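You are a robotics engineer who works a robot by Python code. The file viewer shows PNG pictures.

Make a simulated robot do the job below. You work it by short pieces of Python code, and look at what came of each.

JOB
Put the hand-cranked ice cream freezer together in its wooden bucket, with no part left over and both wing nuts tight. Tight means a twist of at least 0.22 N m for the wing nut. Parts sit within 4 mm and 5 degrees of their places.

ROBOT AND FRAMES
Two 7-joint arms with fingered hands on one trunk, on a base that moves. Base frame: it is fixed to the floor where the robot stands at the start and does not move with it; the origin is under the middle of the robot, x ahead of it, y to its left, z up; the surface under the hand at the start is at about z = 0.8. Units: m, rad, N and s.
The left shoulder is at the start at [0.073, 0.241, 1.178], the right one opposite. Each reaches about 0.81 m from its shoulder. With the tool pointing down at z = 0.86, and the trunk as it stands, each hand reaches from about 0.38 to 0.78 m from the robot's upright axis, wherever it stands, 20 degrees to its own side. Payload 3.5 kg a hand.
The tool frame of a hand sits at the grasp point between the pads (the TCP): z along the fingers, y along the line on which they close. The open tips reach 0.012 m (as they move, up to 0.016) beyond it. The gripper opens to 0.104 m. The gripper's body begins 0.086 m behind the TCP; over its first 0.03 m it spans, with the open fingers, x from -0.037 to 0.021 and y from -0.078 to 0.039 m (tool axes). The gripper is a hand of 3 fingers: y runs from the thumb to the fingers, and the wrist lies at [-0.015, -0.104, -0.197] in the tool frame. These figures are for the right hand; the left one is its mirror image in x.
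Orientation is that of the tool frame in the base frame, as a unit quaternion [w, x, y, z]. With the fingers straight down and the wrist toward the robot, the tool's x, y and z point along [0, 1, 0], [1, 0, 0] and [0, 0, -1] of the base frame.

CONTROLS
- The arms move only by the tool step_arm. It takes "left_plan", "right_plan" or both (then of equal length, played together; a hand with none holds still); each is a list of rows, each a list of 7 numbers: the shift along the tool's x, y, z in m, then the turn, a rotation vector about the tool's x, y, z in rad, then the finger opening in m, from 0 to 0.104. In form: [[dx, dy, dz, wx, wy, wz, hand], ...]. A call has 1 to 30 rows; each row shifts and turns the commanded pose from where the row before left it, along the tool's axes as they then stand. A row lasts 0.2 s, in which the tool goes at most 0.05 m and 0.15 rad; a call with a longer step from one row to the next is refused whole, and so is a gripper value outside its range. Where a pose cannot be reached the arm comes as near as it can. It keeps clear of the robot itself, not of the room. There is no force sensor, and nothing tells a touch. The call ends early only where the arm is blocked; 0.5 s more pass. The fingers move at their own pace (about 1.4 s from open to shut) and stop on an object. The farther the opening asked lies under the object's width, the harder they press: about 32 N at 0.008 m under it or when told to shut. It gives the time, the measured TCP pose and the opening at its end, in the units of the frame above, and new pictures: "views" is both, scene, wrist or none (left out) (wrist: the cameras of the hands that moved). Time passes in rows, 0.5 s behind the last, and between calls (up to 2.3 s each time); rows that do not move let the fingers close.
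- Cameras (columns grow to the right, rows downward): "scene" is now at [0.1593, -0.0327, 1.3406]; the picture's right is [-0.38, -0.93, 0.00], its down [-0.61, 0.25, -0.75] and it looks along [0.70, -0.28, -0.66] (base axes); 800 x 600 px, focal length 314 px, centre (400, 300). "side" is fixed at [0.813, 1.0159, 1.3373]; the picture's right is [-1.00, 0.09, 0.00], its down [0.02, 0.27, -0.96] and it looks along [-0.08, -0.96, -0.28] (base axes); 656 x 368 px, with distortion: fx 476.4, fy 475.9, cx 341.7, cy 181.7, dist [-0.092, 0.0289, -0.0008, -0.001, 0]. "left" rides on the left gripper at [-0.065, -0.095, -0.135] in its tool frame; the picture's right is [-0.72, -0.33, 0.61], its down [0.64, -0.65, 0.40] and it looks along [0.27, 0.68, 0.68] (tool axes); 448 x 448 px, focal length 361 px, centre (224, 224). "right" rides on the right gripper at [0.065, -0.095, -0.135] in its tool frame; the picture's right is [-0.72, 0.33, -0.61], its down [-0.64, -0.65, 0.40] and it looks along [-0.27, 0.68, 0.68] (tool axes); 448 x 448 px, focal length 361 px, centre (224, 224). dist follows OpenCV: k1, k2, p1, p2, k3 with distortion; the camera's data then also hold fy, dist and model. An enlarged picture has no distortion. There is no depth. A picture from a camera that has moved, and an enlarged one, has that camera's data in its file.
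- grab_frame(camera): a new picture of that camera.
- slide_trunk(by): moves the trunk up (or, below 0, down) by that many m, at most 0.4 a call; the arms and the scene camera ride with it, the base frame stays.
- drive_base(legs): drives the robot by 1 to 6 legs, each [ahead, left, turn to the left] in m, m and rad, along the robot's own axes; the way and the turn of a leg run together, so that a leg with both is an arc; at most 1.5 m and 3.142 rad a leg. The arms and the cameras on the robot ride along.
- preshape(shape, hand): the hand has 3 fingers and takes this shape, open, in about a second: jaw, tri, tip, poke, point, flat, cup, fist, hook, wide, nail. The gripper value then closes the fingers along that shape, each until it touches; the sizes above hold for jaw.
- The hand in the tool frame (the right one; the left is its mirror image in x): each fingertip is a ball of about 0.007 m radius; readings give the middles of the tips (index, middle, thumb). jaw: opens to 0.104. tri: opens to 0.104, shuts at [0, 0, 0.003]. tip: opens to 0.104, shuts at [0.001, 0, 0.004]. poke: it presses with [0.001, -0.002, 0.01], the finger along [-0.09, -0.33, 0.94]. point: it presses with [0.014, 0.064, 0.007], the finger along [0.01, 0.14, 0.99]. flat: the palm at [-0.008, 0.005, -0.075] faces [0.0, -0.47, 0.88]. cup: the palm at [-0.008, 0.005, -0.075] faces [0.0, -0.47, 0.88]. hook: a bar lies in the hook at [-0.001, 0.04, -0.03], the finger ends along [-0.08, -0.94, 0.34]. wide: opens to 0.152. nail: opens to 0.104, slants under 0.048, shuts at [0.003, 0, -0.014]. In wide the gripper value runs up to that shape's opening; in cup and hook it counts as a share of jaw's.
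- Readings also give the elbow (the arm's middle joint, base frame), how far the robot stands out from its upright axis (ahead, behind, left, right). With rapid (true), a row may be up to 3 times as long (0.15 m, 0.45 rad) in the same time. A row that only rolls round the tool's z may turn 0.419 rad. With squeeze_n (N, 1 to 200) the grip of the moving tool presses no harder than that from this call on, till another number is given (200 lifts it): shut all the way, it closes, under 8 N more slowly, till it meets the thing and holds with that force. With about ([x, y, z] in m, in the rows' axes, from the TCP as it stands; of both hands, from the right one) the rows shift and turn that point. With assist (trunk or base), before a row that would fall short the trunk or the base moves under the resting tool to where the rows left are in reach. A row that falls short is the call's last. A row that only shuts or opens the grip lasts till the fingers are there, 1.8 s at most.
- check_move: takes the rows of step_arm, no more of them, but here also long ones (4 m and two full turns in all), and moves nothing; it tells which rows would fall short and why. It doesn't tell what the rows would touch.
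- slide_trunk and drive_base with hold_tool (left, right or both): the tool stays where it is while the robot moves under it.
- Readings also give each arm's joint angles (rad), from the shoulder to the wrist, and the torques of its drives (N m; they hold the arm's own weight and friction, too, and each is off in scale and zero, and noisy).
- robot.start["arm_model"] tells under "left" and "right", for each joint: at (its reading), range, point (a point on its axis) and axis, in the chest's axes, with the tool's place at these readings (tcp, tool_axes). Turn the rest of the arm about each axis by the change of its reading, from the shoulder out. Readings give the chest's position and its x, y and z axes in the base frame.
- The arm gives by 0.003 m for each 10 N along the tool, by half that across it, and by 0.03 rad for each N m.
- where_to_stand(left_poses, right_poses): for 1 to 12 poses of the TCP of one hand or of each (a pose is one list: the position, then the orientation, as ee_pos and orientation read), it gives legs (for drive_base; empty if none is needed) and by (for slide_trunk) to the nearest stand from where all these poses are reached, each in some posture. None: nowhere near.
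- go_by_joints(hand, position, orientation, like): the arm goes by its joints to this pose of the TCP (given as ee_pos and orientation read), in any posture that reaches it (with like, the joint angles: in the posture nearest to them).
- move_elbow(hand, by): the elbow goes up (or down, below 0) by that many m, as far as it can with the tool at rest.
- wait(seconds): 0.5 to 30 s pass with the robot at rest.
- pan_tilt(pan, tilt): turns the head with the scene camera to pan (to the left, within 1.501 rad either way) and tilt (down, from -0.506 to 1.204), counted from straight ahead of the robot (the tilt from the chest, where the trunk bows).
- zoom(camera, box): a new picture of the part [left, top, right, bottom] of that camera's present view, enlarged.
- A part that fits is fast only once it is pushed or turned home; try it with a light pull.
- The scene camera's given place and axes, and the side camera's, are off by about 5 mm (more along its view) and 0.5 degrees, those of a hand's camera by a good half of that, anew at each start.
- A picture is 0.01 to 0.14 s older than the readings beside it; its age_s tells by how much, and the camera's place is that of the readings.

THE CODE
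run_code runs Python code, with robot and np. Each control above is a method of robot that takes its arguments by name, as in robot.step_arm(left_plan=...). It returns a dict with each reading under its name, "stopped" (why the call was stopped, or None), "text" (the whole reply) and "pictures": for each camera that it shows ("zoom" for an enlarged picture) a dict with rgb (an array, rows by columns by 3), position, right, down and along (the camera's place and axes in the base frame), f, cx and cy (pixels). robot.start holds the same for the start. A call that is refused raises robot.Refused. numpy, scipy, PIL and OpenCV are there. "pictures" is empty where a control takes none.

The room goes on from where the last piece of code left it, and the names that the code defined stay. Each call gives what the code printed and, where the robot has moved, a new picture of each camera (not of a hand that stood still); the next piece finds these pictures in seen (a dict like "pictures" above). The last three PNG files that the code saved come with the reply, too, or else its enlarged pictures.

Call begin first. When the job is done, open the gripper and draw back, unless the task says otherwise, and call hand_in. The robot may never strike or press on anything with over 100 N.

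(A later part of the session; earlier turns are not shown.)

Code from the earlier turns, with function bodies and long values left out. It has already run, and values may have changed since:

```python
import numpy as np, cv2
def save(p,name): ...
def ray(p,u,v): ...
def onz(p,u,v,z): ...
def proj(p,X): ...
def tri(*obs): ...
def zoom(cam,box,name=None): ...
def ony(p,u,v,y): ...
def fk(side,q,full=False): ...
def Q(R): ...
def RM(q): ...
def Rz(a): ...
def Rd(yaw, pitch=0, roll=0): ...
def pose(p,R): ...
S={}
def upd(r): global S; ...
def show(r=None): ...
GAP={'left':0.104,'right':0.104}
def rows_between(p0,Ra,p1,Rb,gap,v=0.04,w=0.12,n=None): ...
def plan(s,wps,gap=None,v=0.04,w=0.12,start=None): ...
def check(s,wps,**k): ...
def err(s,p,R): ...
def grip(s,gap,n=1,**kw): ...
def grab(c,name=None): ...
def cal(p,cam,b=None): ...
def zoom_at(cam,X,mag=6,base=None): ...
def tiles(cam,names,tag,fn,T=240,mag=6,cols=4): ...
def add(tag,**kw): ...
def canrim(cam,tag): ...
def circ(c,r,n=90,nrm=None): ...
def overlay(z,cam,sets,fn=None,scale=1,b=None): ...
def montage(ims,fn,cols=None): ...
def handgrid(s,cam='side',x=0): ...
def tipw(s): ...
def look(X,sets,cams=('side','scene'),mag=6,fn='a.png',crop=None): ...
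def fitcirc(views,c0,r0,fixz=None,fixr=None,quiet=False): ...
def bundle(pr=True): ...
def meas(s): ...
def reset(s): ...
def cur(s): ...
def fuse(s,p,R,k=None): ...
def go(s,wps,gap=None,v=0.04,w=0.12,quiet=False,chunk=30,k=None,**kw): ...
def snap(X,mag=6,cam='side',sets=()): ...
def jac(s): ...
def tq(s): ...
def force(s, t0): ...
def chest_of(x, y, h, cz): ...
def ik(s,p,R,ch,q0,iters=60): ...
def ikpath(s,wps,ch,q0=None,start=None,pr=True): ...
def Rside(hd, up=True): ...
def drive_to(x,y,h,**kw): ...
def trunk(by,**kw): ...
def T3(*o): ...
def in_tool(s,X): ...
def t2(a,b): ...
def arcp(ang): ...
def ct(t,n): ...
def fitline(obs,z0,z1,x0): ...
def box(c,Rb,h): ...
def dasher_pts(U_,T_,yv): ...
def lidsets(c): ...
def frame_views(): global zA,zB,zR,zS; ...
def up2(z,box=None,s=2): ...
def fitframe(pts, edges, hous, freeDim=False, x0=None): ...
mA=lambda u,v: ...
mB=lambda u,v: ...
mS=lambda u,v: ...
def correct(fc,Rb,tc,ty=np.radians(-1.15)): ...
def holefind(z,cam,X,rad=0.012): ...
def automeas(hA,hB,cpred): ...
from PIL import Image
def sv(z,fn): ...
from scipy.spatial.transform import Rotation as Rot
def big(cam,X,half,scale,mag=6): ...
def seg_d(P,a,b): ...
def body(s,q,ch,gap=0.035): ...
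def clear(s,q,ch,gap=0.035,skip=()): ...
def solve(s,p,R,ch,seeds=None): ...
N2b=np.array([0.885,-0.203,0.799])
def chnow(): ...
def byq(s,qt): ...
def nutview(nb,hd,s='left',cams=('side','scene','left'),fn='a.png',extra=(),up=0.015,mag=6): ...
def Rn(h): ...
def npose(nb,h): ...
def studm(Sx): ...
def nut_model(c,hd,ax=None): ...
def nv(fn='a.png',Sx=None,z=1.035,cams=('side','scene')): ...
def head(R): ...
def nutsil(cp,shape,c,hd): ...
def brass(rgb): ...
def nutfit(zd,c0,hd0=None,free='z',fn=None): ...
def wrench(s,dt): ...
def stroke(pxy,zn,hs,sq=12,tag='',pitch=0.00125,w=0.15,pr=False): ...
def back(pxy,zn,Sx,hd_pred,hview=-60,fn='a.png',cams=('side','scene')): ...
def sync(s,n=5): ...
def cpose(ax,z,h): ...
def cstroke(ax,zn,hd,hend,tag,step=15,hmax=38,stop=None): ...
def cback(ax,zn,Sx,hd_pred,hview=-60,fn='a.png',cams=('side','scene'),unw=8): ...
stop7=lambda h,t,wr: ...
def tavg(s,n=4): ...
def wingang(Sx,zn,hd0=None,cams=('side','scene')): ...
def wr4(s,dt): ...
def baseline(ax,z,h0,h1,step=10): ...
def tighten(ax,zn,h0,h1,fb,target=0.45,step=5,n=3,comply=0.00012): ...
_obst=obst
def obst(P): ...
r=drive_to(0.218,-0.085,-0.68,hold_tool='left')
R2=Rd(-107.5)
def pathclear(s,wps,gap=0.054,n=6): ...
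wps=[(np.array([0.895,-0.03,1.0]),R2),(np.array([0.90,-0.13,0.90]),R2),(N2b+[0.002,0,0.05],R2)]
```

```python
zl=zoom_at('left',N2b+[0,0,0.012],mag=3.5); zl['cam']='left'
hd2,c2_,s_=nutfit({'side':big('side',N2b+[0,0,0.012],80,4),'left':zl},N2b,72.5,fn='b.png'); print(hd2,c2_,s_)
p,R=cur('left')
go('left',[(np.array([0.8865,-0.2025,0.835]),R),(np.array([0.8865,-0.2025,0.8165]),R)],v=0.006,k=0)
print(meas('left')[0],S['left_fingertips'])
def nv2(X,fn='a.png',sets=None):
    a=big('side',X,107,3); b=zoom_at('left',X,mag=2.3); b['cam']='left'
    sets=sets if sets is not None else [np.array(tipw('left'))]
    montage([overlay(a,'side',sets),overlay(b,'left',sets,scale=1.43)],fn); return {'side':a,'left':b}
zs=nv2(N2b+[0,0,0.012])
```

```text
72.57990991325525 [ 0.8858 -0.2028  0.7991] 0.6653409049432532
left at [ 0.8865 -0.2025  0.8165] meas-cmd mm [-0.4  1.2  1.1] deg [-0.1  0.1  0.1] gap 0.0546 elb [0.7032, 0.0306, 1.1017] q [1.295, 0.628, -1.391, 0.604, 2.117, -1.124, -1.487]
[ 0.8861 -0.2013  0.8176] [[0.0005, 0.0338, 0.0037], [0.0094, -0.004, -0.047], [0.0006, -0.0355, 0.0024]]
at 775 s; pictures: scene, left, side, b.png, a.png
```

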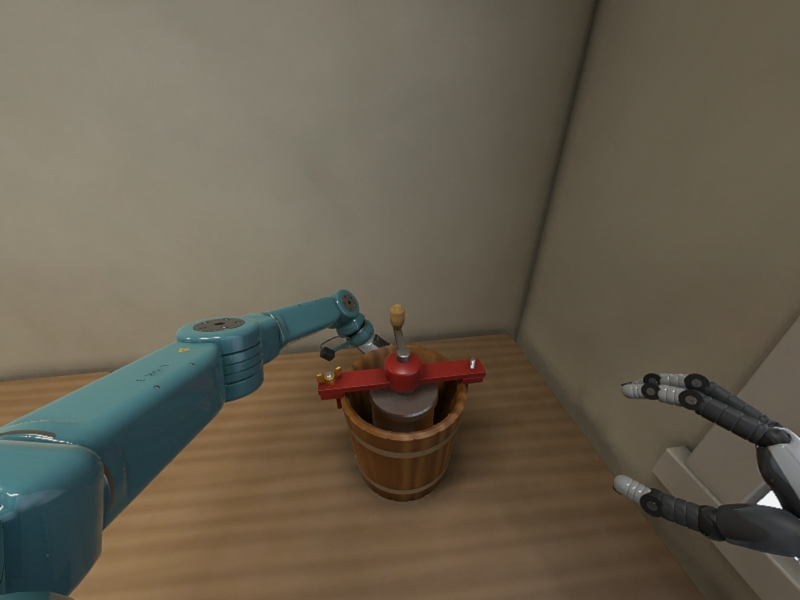

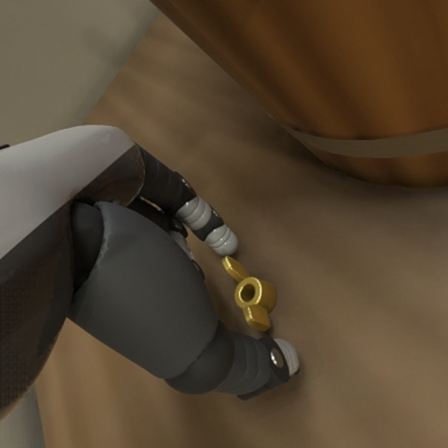

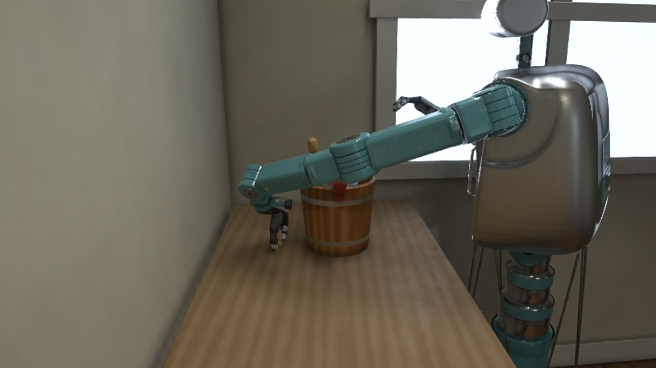

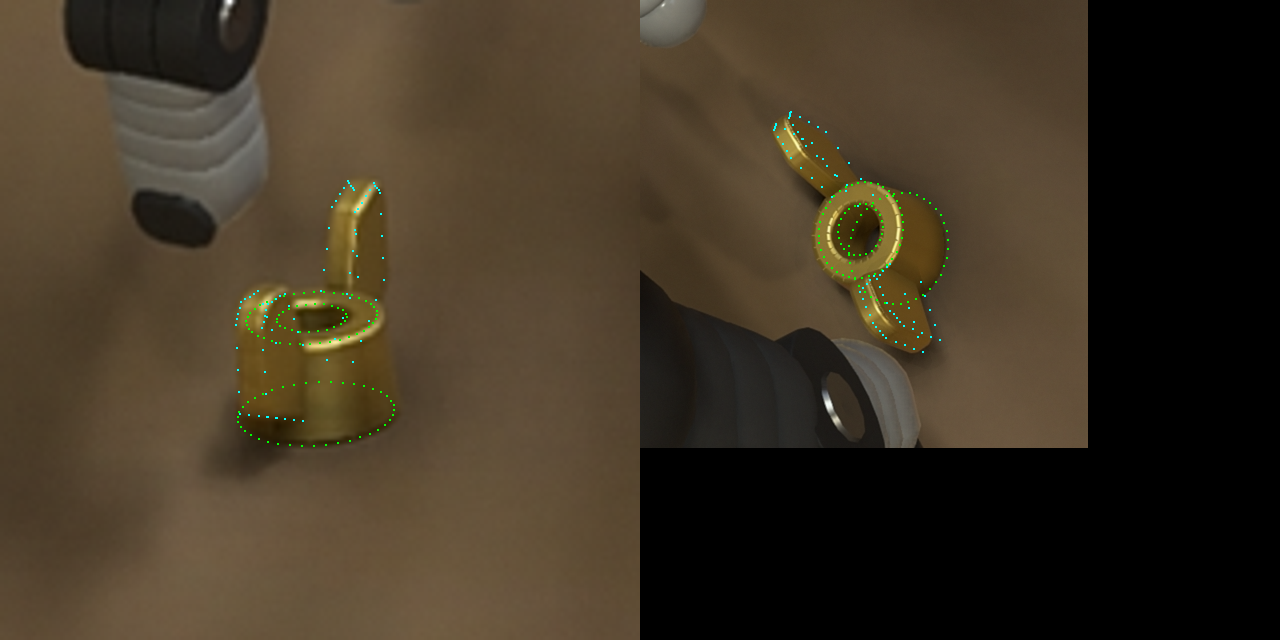

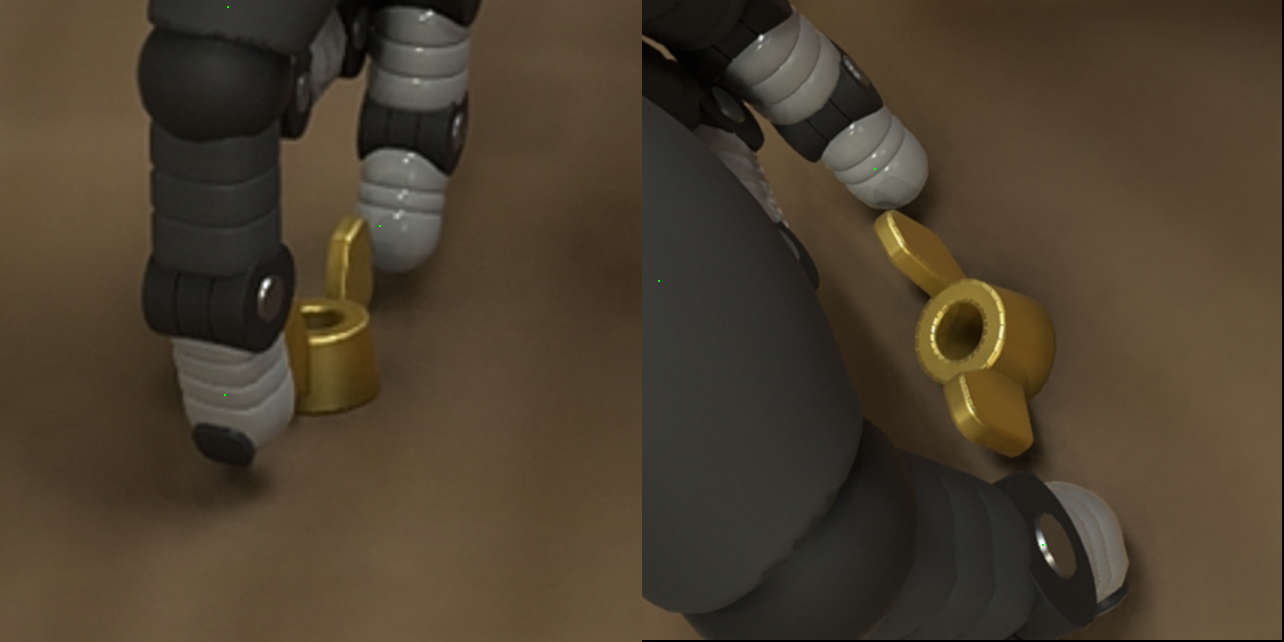

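```python
p,R=cur('left')
go('left',[(p+[0,-0.0005,-0.001],R)],v=0.003,k=0)
grip('left',0.0,squeeze_n=5)
grip('left',0.0,n=3,squeeze_n=7)
zs=nv2(N2b+[0,0,0.012])
```

```text
left at [ 0.8865 -0.203   0.8155] meas-cmd mm [0.3 0.9 0.6] deg [0.  0.1 0.1] gap 0.0546 elb [0.7037, 0.0311, 1.0985] q [1.293, 0.627, -1.391, 0.599, 2.117, -1.124, -1.491]
left gap 0.0212 tips [[-0.0008, 0.0121, 0.0023], [0.0097, -0.0037, -0.0521], [0.0006, -0.0145, 0.0004]] pos [0.8869, -0.2021, 0.8161]
left gap 0.0002 tips [[-0.002, 0.0028, 0.0048], [0.0086, -0.0038, -0.05], [0.0014, -0.0111, 0.0029]] pos [0.8869, -0.2021, 0.8161]
at 779 s; pictures: scene, left, side, a.png
```

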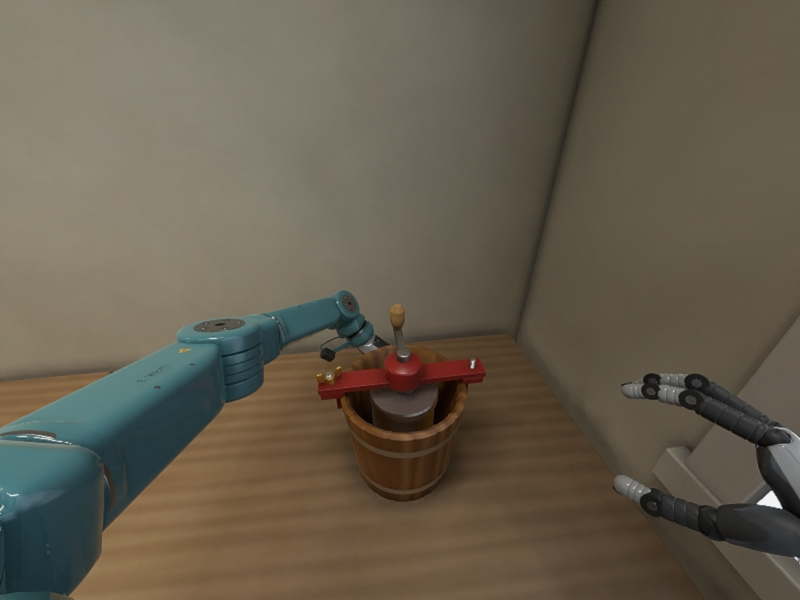

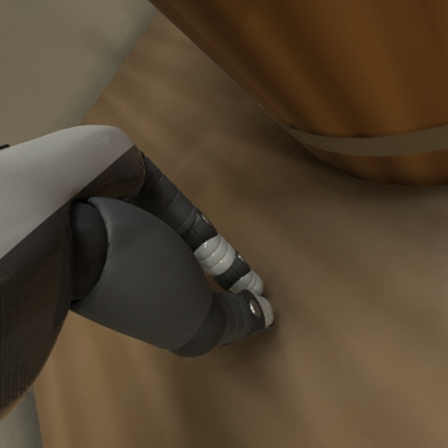

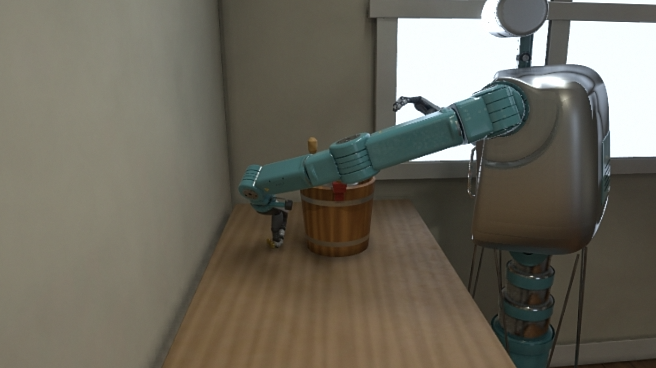

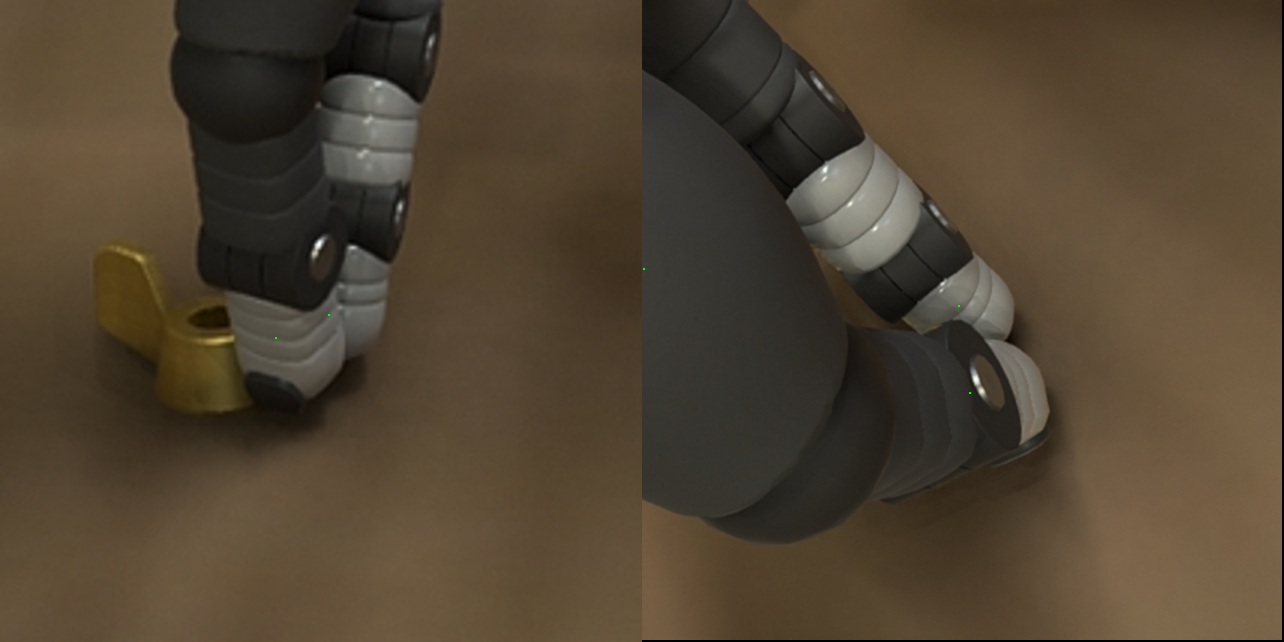

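```python
grip('left',0.03,squeeze_n=7)
p,R=cur('left')
go('left',[(p+[0,0,0.03],R)],v=0.008,k=0)
c0=np.array([0.901,-0.205,0.799])
zs={'side':big('side',c0+[0,0,0.012],107,3)}; zl=zoom_at('left',c0+[0,0,0.012],mag=2.5); zl['cam']='left'; zs['left']=zl
hd2,c2_,s_=nutfit(zs,c0,None,fn='a.png'); print(hd2,c2_,s_)
```

```text
left gap 0.0315 tips [[-0.0002, 0.0224, 0.0038], [0.0092, -0.0042, -0.0466], [-0.0004, -0.0245, 0.003]] pos [0.8868, -0.2021, 0.8161]
left at [ 0.8865 -0.203   0.8455] meas-cmd mm [ 0.3  1.1 -0.2] deg [-0.1 -0.   0.1] gap 0.031 elb [0.7108, 0.0451, 1.1145] q [1.333, 0.693, -1.391, 0.726, 2.084, -1.133, -1.396]
150.18420903101537 [ 0.9019 -0.2047  0.7984] 0.4686169210161168
at 782 s; pictures: scene, left, side, a.png
```

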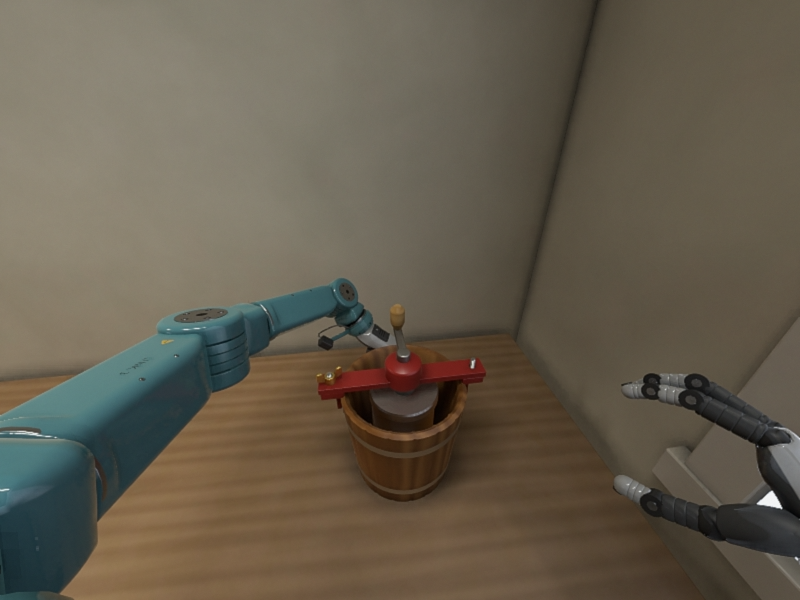

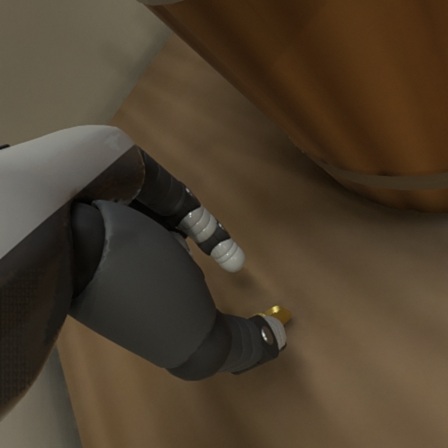

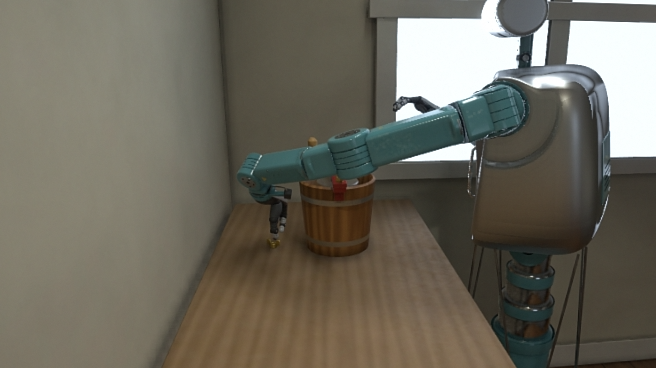

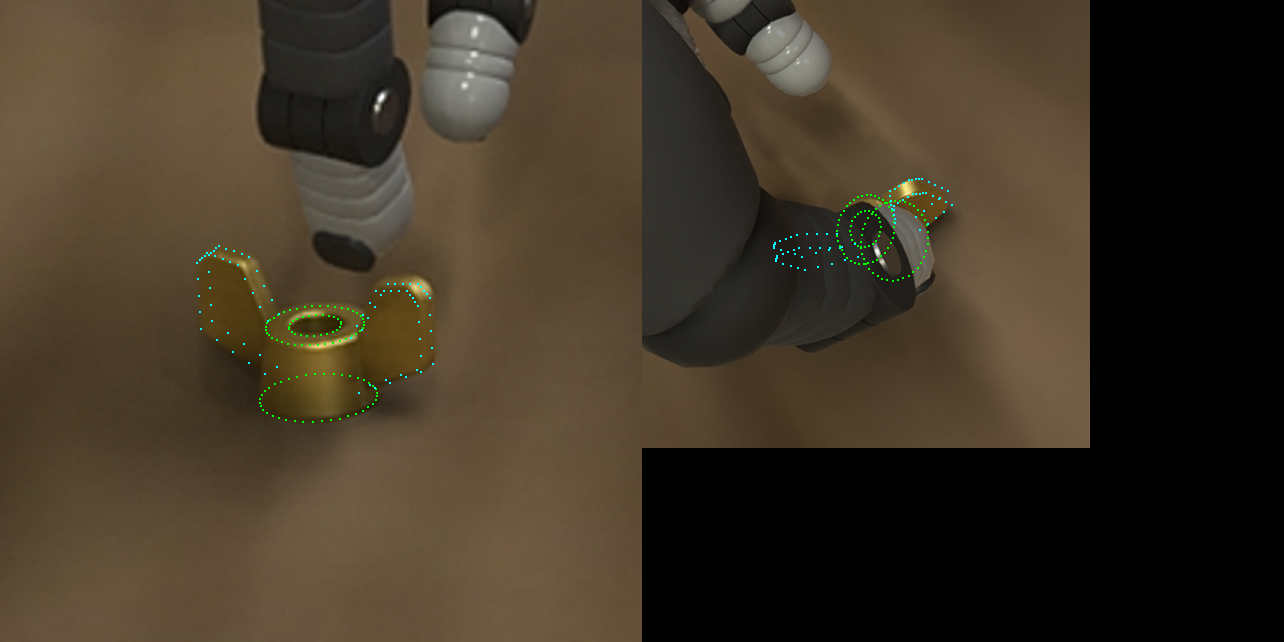

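```python
N2c=np.array([0.9016,-0.2047,0.799]); R2=Rd(-110)
pg=N2c+np.array([0.0022,0,0.0125])-R2@np.array([0.0015,0.0,0])
pathclear('left',[(pg+[0,0,0.04],R2),(pg,R2)],gap=0.104)
_=check('left',[(pg+[0,0,0.04],R2),(pg,R2)])
go('left',[(pg+[0,0,0.04],R2)],v=0.008,k=0)
upd(robot.preshape(shape='jaw',hand='left')); GAP['left']=0.104
grip('left',0.034,squeeze_n=7)
go('left',[(pg+[0,0,0.012],R2)],v=0.006,k=0)
zs=nv2(N2c+[0,0,0.012],sets=[np.array(tipw('left'))]+nut_model(N2c,152))
```

```text
[ 0.902 -0.204  0.852] ikerr 0.0002 elb [ 0.702 -0.008  1.12 ] [(0.032, 'bucket', 'knuck'), (0.034, 'bucket', 'knuck'), (0.035, 'nutA', 'fore')]
[ 0.902 -0.204  0.812] ikerr 0.0084 elb [ 0.691 -0.026  1.102] [(0.008, 'nutA', 'fore'), (0.01, 'nutA', 'fore'), (0.011, 'nutA', 'fore')]
left hand would fall short: row 2 (row 2: the arm is stretched; short by 0.026 m and 0.0 rad; the last pose is in reach with the trunk moved by -0.1 m; with assist the robot looks for a place from which the rows are in reach)
left fingertips at the last pose, as now bent (base frame): [[0.895, -0.225, 0.807], [0.912, -0.203, 0.858], [0.91, -0.182, 0.808]]
left at [ 0.9024 -0.2042  0.8515] meas-cmd mm [-1.3  0.7  1.5] deg [-0.3  0.2  0.1] gap 0.031 elb [0.7069, 0.0038, 1.1209] q [1.375, 0.555, -1.363, 0.421, 2.101, -1.269, -1.567]
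left gap 0.0335 tips [[-0.0055, 0.0241, 0.0046], [0.011, 0.0247, 0.0041], [0.0004, -0.026, 0.003]] pos [0.9012, -0.2031, 0.853]
left at [ 0.9024 -0.2042  0.8235] meas-cmd mm [-2.1  0.4 11.9] deg [-0.1  0.1  0.3] gap 0.0335 elb [0.6991, -0.0291, 1.1132] q [1.37, 0.44, -1.326, 0.187, 2.091, -1.314, -1.689]
at 786 s; pictures: scene, left, side, a.png
```

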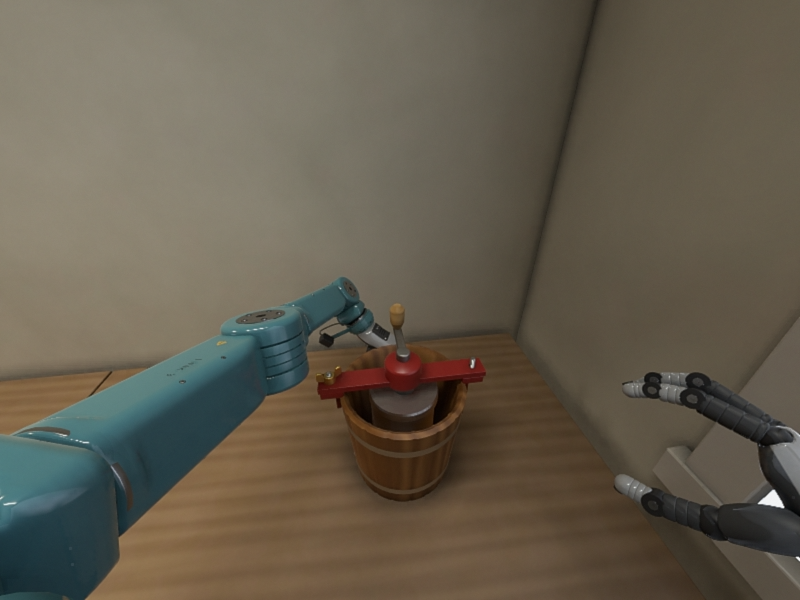

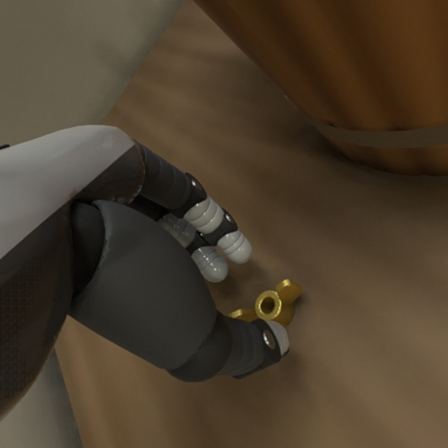

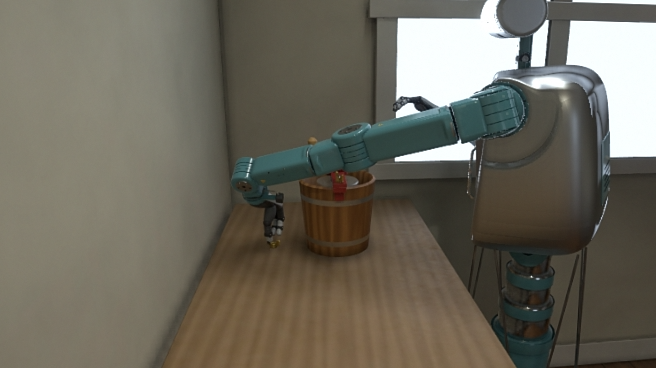

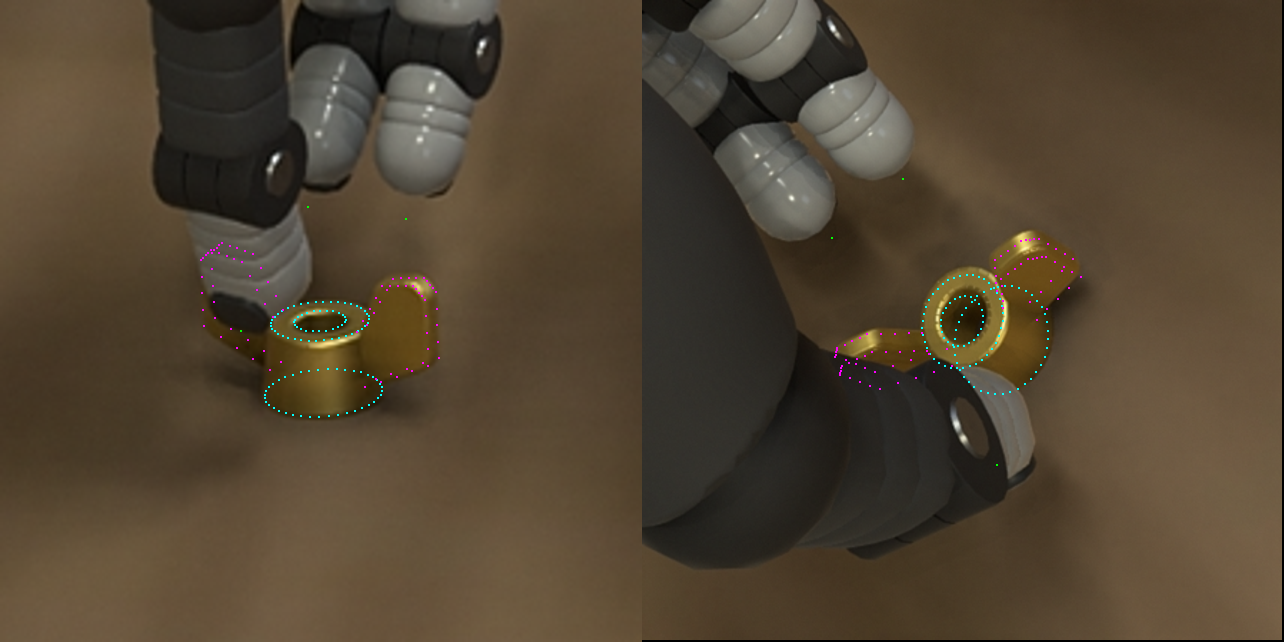

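```python
reset('left'); p,R=cur('left')
go('left',[(p+[-0.003,0.03,0.05],R)],v=0.01); sync('left',3)
qr=np.array(S['right_joint angles']); x0,y0,h0=S['robot x, y, heading']; print(x0,y0,h0,S['chest position'],chest_of(x0,y0,h0,1.2017)[0])
for st_ in [(x0,y0,h0,1.2017),(x0,y0,h0,1.17),(x0,y0,-0.8,1.2),(x0,y0,-0.8,1.18),(0.228,-0.085,-0.78,1.185),(0.228,-0.07,-0.85,1.185),(0.22,-0.08,-0.9,1.19)]:
    ch=chest_of(*st_); print(st_,'right',clear('right',qr,ch,0.07))
    for nm,p,R in [('N2',pg,Rd(-110)),('N2',pg,Rd(-104))]:
        q,e,el=solve('left',p,R,ch,seeds=[S['left_joint angles']]); print('   ',nm,round(e,4),np.round(q,2),np.round(el,2),clear('left',q,ch,0.034))
```

```text
left at [ 0.8975 -0.1741  0.8851] meas-cmd mm [ 0.4 -0.7 -0.6] deg [ 0.1 -0.4 -0.2] gap 0.0335 elb [0.7128, 0.0677, 1.1377] q [1.422, 0.773, -1.443, 0.766, 2.135, -1.223, -1.429]
sync [ 0.8975 -0.1734  0.8845] sd [0.5 0.4 0.4]
0.2169 -0.0851 -0.683 [0.2533, -0.1112, 1.2011] [ 0.2551 -0.1162  1.2017]
(0.2169, -0.0851, -0.683, 1.2017) right [(0.083, 'wallR', 'fore'), (0.085, 'wallR', 'fore')]
    N2 0.0041 [ 1.33  0.45 -1.4   0.2   2.18 -1.26 -1.72] [ 0.7  -0.03  1.1 ] [(0.007, 'nutA', 'fore'), (0.008, 'nutA', 'fore')]
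    N2 0.0001 [ 1.31  0.58 -1.42  0.47  2.17 -1.12 -1.52] [0.7  0.01 1.1 ] [(0.026, 'nutA', 'fore'), (0.031, 'nutA', 'fore')]
(0.2169, -0.0851, -0.683, 1.17) right [(0.081, 'wallR', 'wrist'), (0.082, 'wallR', 'fore')]
    N2 0.0001 [ 1.38  0.66 -1.43  0.62  2.14 -1.19 -1.51] [0.72 0.02 1.08] [(0.035, 'nutA', 'fore'), (0.037, 'nutA', 'fore')]
    N2 0.0 [ 1.37  0.73 -1.44  0.76  2.12 -1.08 -1.36] [0.72 0.05 1.09] [(0.046, 'nutA', 'fore'), (0.049, 'bar', 'fore')]
(0.2169, -0.0851, -0.8, 1.2) right [(0.078, 'wallR', 'wrist'), (0.083, 'wallR', 'fore')]
    N2 0.0002 [ 1.26  0.82 -1.41  0.68  2.2  -1.12 -1.55] [0.73 0.02 1.1 ] [(0.042, 'nutA', 'fore'), (0.046, 'nutA', 'fore')]
    N2 0.0001 [ 1.24  0.88 -1.42  0.81  2.19 -1.01 -1.41] [0.73 0.04 1.11] [(0.049, 'bucket', 'cam'), (0.051, 'bucket', 'knuck')]
(0.2169, -0.0851, -0.8, 1.18) right [(0.075, 'wallR', 'wrist'), (0.08, 'wallR', 'fore')]
    N2 0.0 [ 1.3   0.89 -1.41  0.82  2.18 -1.11 -1.47] [0.73 0.04 1.09] [(0.048, 'bucket', 'knuck'), (0.05, 'nutA', 'fore')]
    N2 0.0 [ 1.29  0.95 -1.43  0.92  2.16 -1.01 -1.34] [0.73 0.06 1.1 ] [(0.049, 'bucket', 'cam'), (0.051, 'bucket', 'knuck')]
(0.228, -0.085, -0.78, 1.185) right [(0.077, 'wallR', 'wrist'), (0.082, 'wallR', 'fore')]
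    N2 0.0 [ 1.29  0.88 -1.42  0.86  2.17 -1.08 -1.44] [0.74 0.05 1.1 ] [(0.048, 'bucket', 'knuck'), (0.055, 'bucket', 'fing')]
    N2 0.0 [ 1.28  0.93 -1.44  0.96  2.14 -0.98 -1.31] [0.74 0.06 1.1 ] [(0.049, 'bucket', 'cam'), (0.051, 'bucket', 'knuck')]
(0.228, -0.07, -0.85, 1.185) right [(0.089, 'wallR', 'wrist'), (0.094, 'wallR', 'fore')]
    N2 0.0001 [ 1.26  0.98 -1.42  0.93  2.18 -1.04 -1.42] [0.75 0.06 1.1 ] [(0.048, 'bucket', 'knuck'), (0.055, 'bucket', 'fing')]
    N2 0.0 [ 1.25  1.02 -1.43  1.03  2.16 -0.94 -1.29] [0.75 0.07 1.1 ] [(0.049, 'bucket', 'cam'), (0.051, 'bucket', 'knuck')]
(0.22, -0.08, -0.9, 1.19) right [(0.079, 'wallR', 'wrist'), (0.084, 'wallR', 'fore')]
    N2 0.0002 [ 1.21  1.06 -1.4   0.93  2.23 -1.04 -1.47] [0.74 0.05 1.11] [(0.048, 'bucket', 'knuck'), (0.055, 'bucket', 'fing')]
    N2 0.0002 [ 1.2   1.1  -1.42  1.03  2.22 -0.93 -1.35] [0.74 0.06 1.11] [(0.049, 'bucket', 'cam'), (0.05, 'bucket', 'knuck')]
at 790 s; pictures: scene, left, side
```

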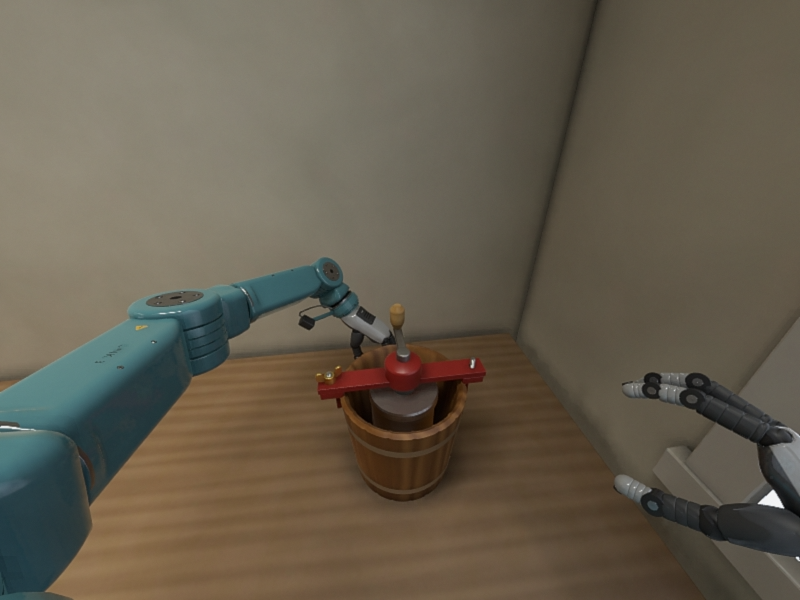

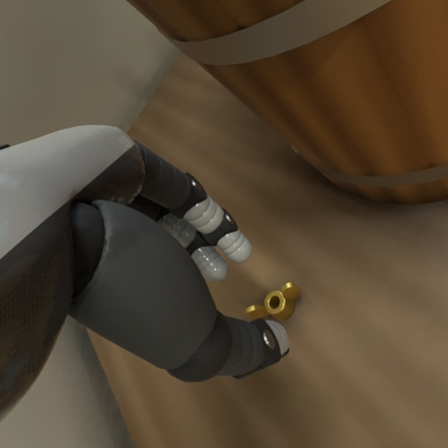

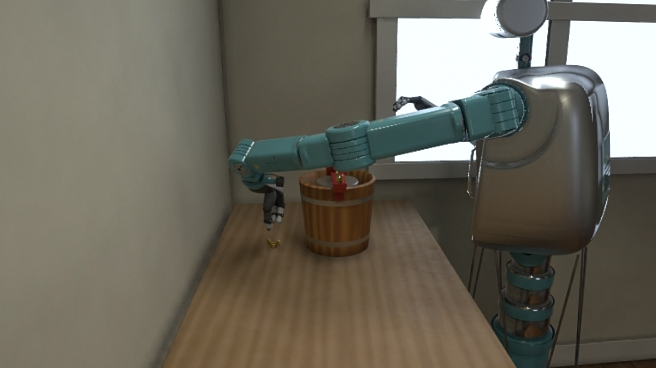

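```python
r=drive_to(x0,y0,-0.815,hold_tool='left'); print(r['stopped'],S['robot x, y, heading'],S['left_ee_pos'])
trunk(-0.015,hold_tool='left'); print(S['chest position'],S['left_ee_pos'],S['left_elbow'],S['left_joint angles'],clear('right',S['right_joint angles'],chnow(),0.07))
sync('left',5)
pathclear('left',[(pg+[0,0,0.04],R2),(pg,R2)],gap=0.034)
rr=check('left',[(pg+[0,0,0.04],R2),(pg-[0,0,0.005],R2)])
if 'every row' in rr['text']:
    go('left',[(pg+[0,0,0.04],R2),(pg+[0,0,0.01],R2)],v=0.007,k=0)
zs=nv2(N2c+[0,0,0.012],sets=[np.array(tipw('left'))]+nut_model(N2c,152))
```

```text
drive took 1.6
None [0.2162, -0.0837, -0.814] [0.8972, -0.1753, 0.8847]
[0.2522, -0.1191, 1.1861] [0.8982, -0.1744, 0.8853] [0.7329, 0.0912, 1.136] [1.377, 1.093, -1.393, 1.066, 2.129, -1.166, -1.332] [(0.07, 'wallR', 'fore'), (0.073, 'wallR', 'fore')]
sync [ 0.8979 -0.1737  0.884 ] sd [0.3 0.7 0.7]
[ 0.902 -0.204  0.852] ikerr 0.0002 elb [0.735 0.052 1.116] [(0.035, 'bucket', 'knuck'), (0.037, 'bucket', 'knuck'), (0.038, 'bucket', 'knuck')]
[ 0.902 -0.204  0.812] ikerr 0.0002 elb [0.731 0.036 1.096] [(0.044, 'bucket', 'knuck'), (0.045, 'bucket', 'knuck'), (0.046, 'bucket', 'knuck')]
every row is in reach
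left fingertips at the last pose, as now bent (base frame): [[0.888, -0.226, 0.803], [0.904, -0.232, 0.803], [0.911, -0.181, 0.804]]
left at [ 0.9024 -0.2042  0.8215] meas-cmd mm [-0.1 -0.5  1.5] deg [ 0.1 -0.4 -0. ] gap 0.0335 elb [0.7314, 0.0367, 1.1] q [1.276, 0.899, -1.354, 0.806, 2.136, -1.131, -1.461]
at 798 s; pictures: scene, right, left, side, a.png
```

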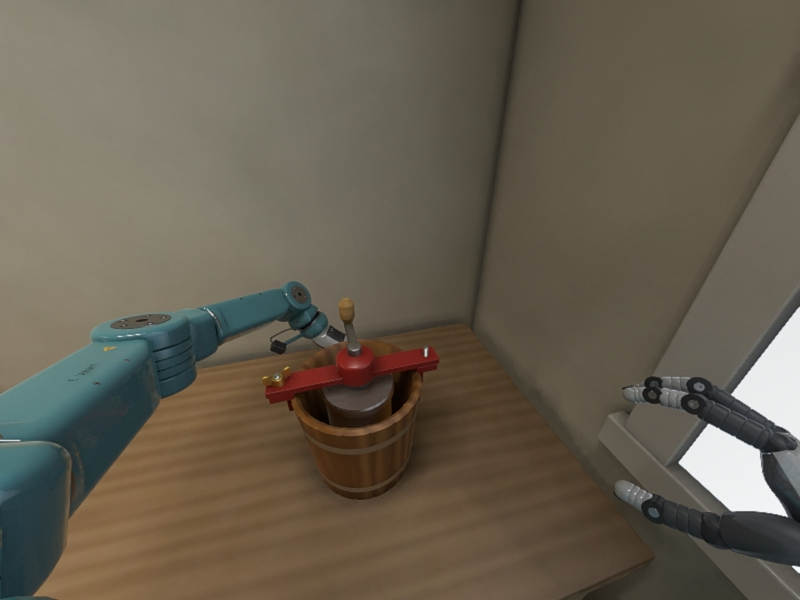

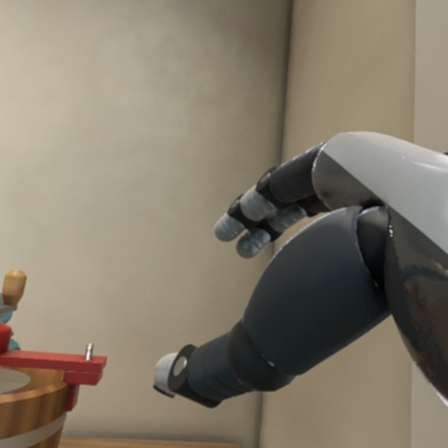

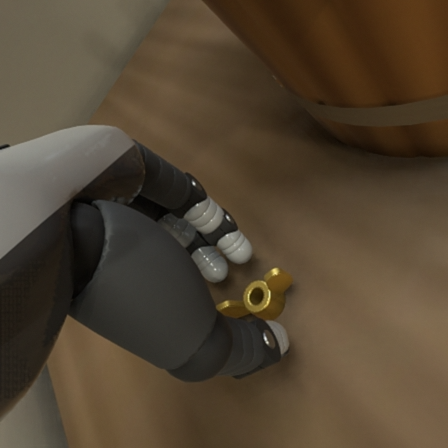

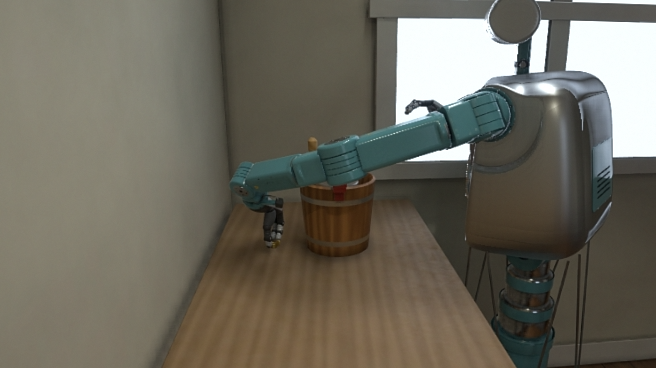

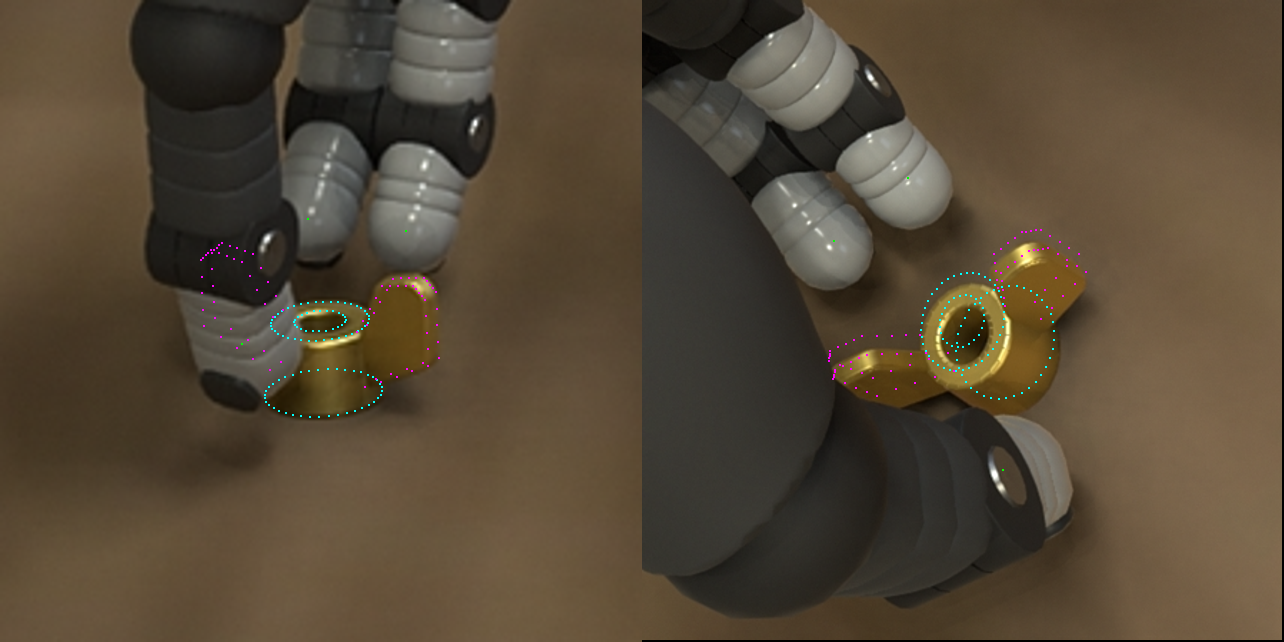

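```python
p,R=cur('left')
go('left',[(p+R@np.array([-0.0016,-0.002,0])+[0,0,-0.006],R)],v=0.004,k=0); t0=tq('left')
for i in range(4):
    p,R=cur('left')
    go('left',[(p+[0,0,-0.0013],R)],v=0.002,k=0,quiet=True)
    f=force('left',t0); print(cur('left')[0],meas('left')[0],'F',np.round(f,1))
    if f[2]>2.2 or meas('left')[0][2]<0.8122: break
zs=nv2(N2c+[0,0,0.012],'b.png',sets=[np.array(tipw('left'))])
grip('left',0.0,squeeze_n=7)
grip('left',0.0,n=3,squeeze_n=10)
zs=nv2(N2c+[0,0,0.012],sets=[np.array(tipw('left'))])
```

```text
left at [ 0.9016 -0.2018  0.8155] meas-cmd mm [-0.1 -0.6  1.6] deg [ 0.   0.2 -0.1] gap 0.0335 elb [0.7313, 0.041, 1.0993] q [1.264, 0.89, -1.349, 0.789, 2.142, -1.134, -1.473]
[ 0.9016 -0.2018  0.8142] [ 0.9014 -0.2034  0.8161] F [-0.2  0.7  0.2]
[ 0.9016 -0.2018  0.8129] [ 0.9022 -0.2048  0.8141] F [0.2 0.6 0.8]
[ 0.9016 -0.2018  0.8116] [ 0.9015 -0.2034  0.8131] F [0.  0.7 1.3]
[ 0.9016 -0.2018  0.8103] [ 0.9014 -0.2034  0.8128] F [0.3 0.6 2.2]
left gap 0.0119 tips [[-0.0064, 0.0124, 0.0045], [0.011, 0.012, 0.0049], [-0.0003, -0.0175, 0.0039]] pos [0.9016, -0.2024, 0.8127]
left gap 0.0037 tips [[-0.006, 0.0065, 0.0045], [0.0123, 0.0082, 0.0046], [-0.0003, -0.0151, 0.0041]] pos [0.9013, -0.2029, 0.8127]
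at 803 s; pictures: scene, left, side, b.png, a.png
```

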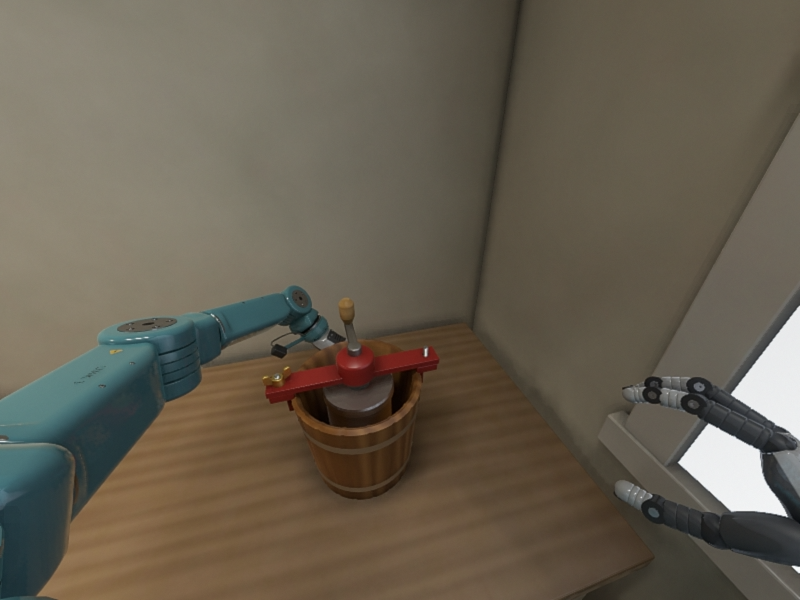

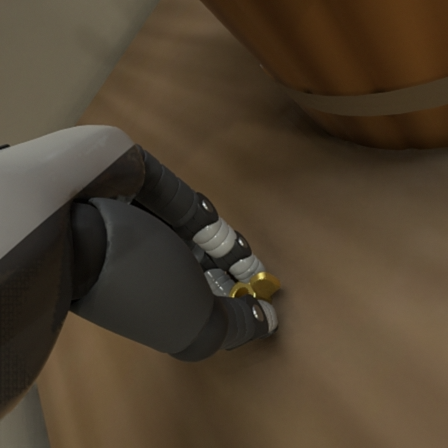

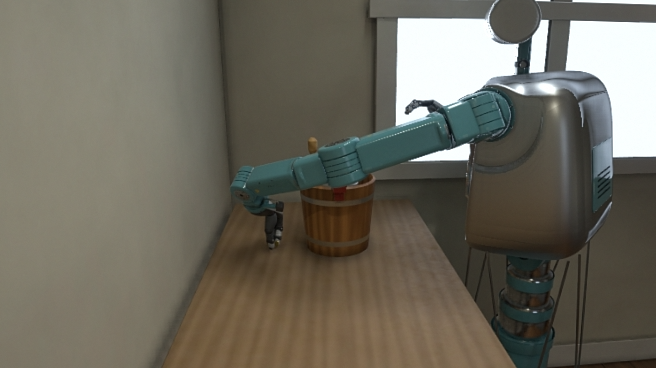

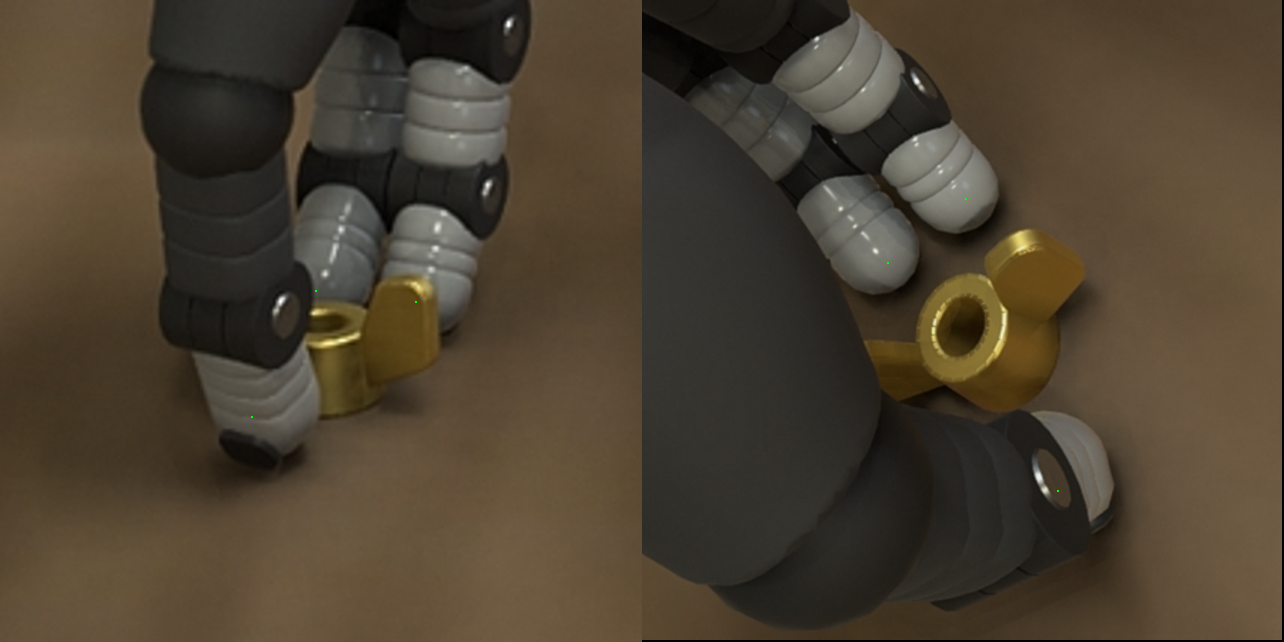

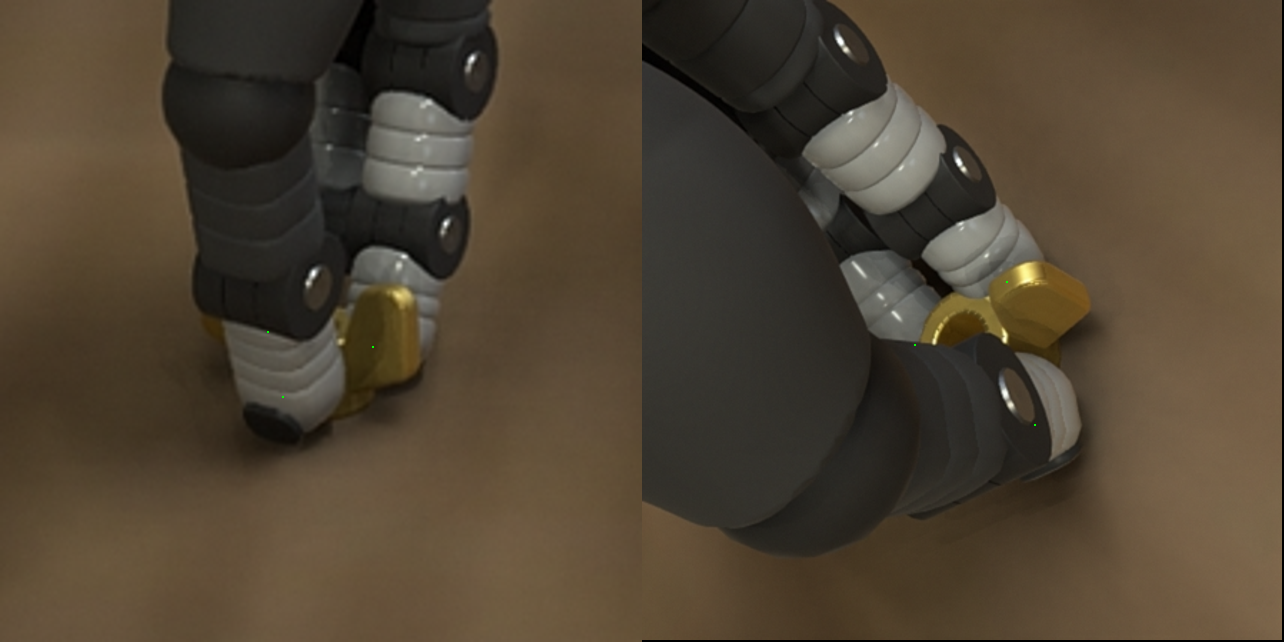

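```python
p0,R0_=cur('left'); zb4=zoom('left',[200,240,310,350])
go('left',[(p0+[0,0,0.022],R0_)],v=0.005,k=0)
print(S['left_fingertips'])
zs=nv2(N2c+[0,0,0.032],sets=[np.array(tipw('left'))])
za4=zoom('left',[200,240,310,350]); montage([Image.fromarray(zb4['rgb']),Image.fromarray(za4['rgb'])],'b.png')
```

```text
left at [ 0.9016 -0.2018  0.8323] meas-cmd mm [-0.5 -2.7  2.8] deg [ 0.2  0.2 -0. ] gap 0.0039 elb [0.733, 0.0471, 1.1036] q [1.288, 0.92, -1.34, 0.846, 2.115, -1.148, -1.422]
[[-0.006, 0.0065, 0.0045], [0.0111, 0.0091, 0.0042], [0.0, -0.0146, 0.004]]
at 805 s; pictures: scene, left, side, a.png, b.png
```

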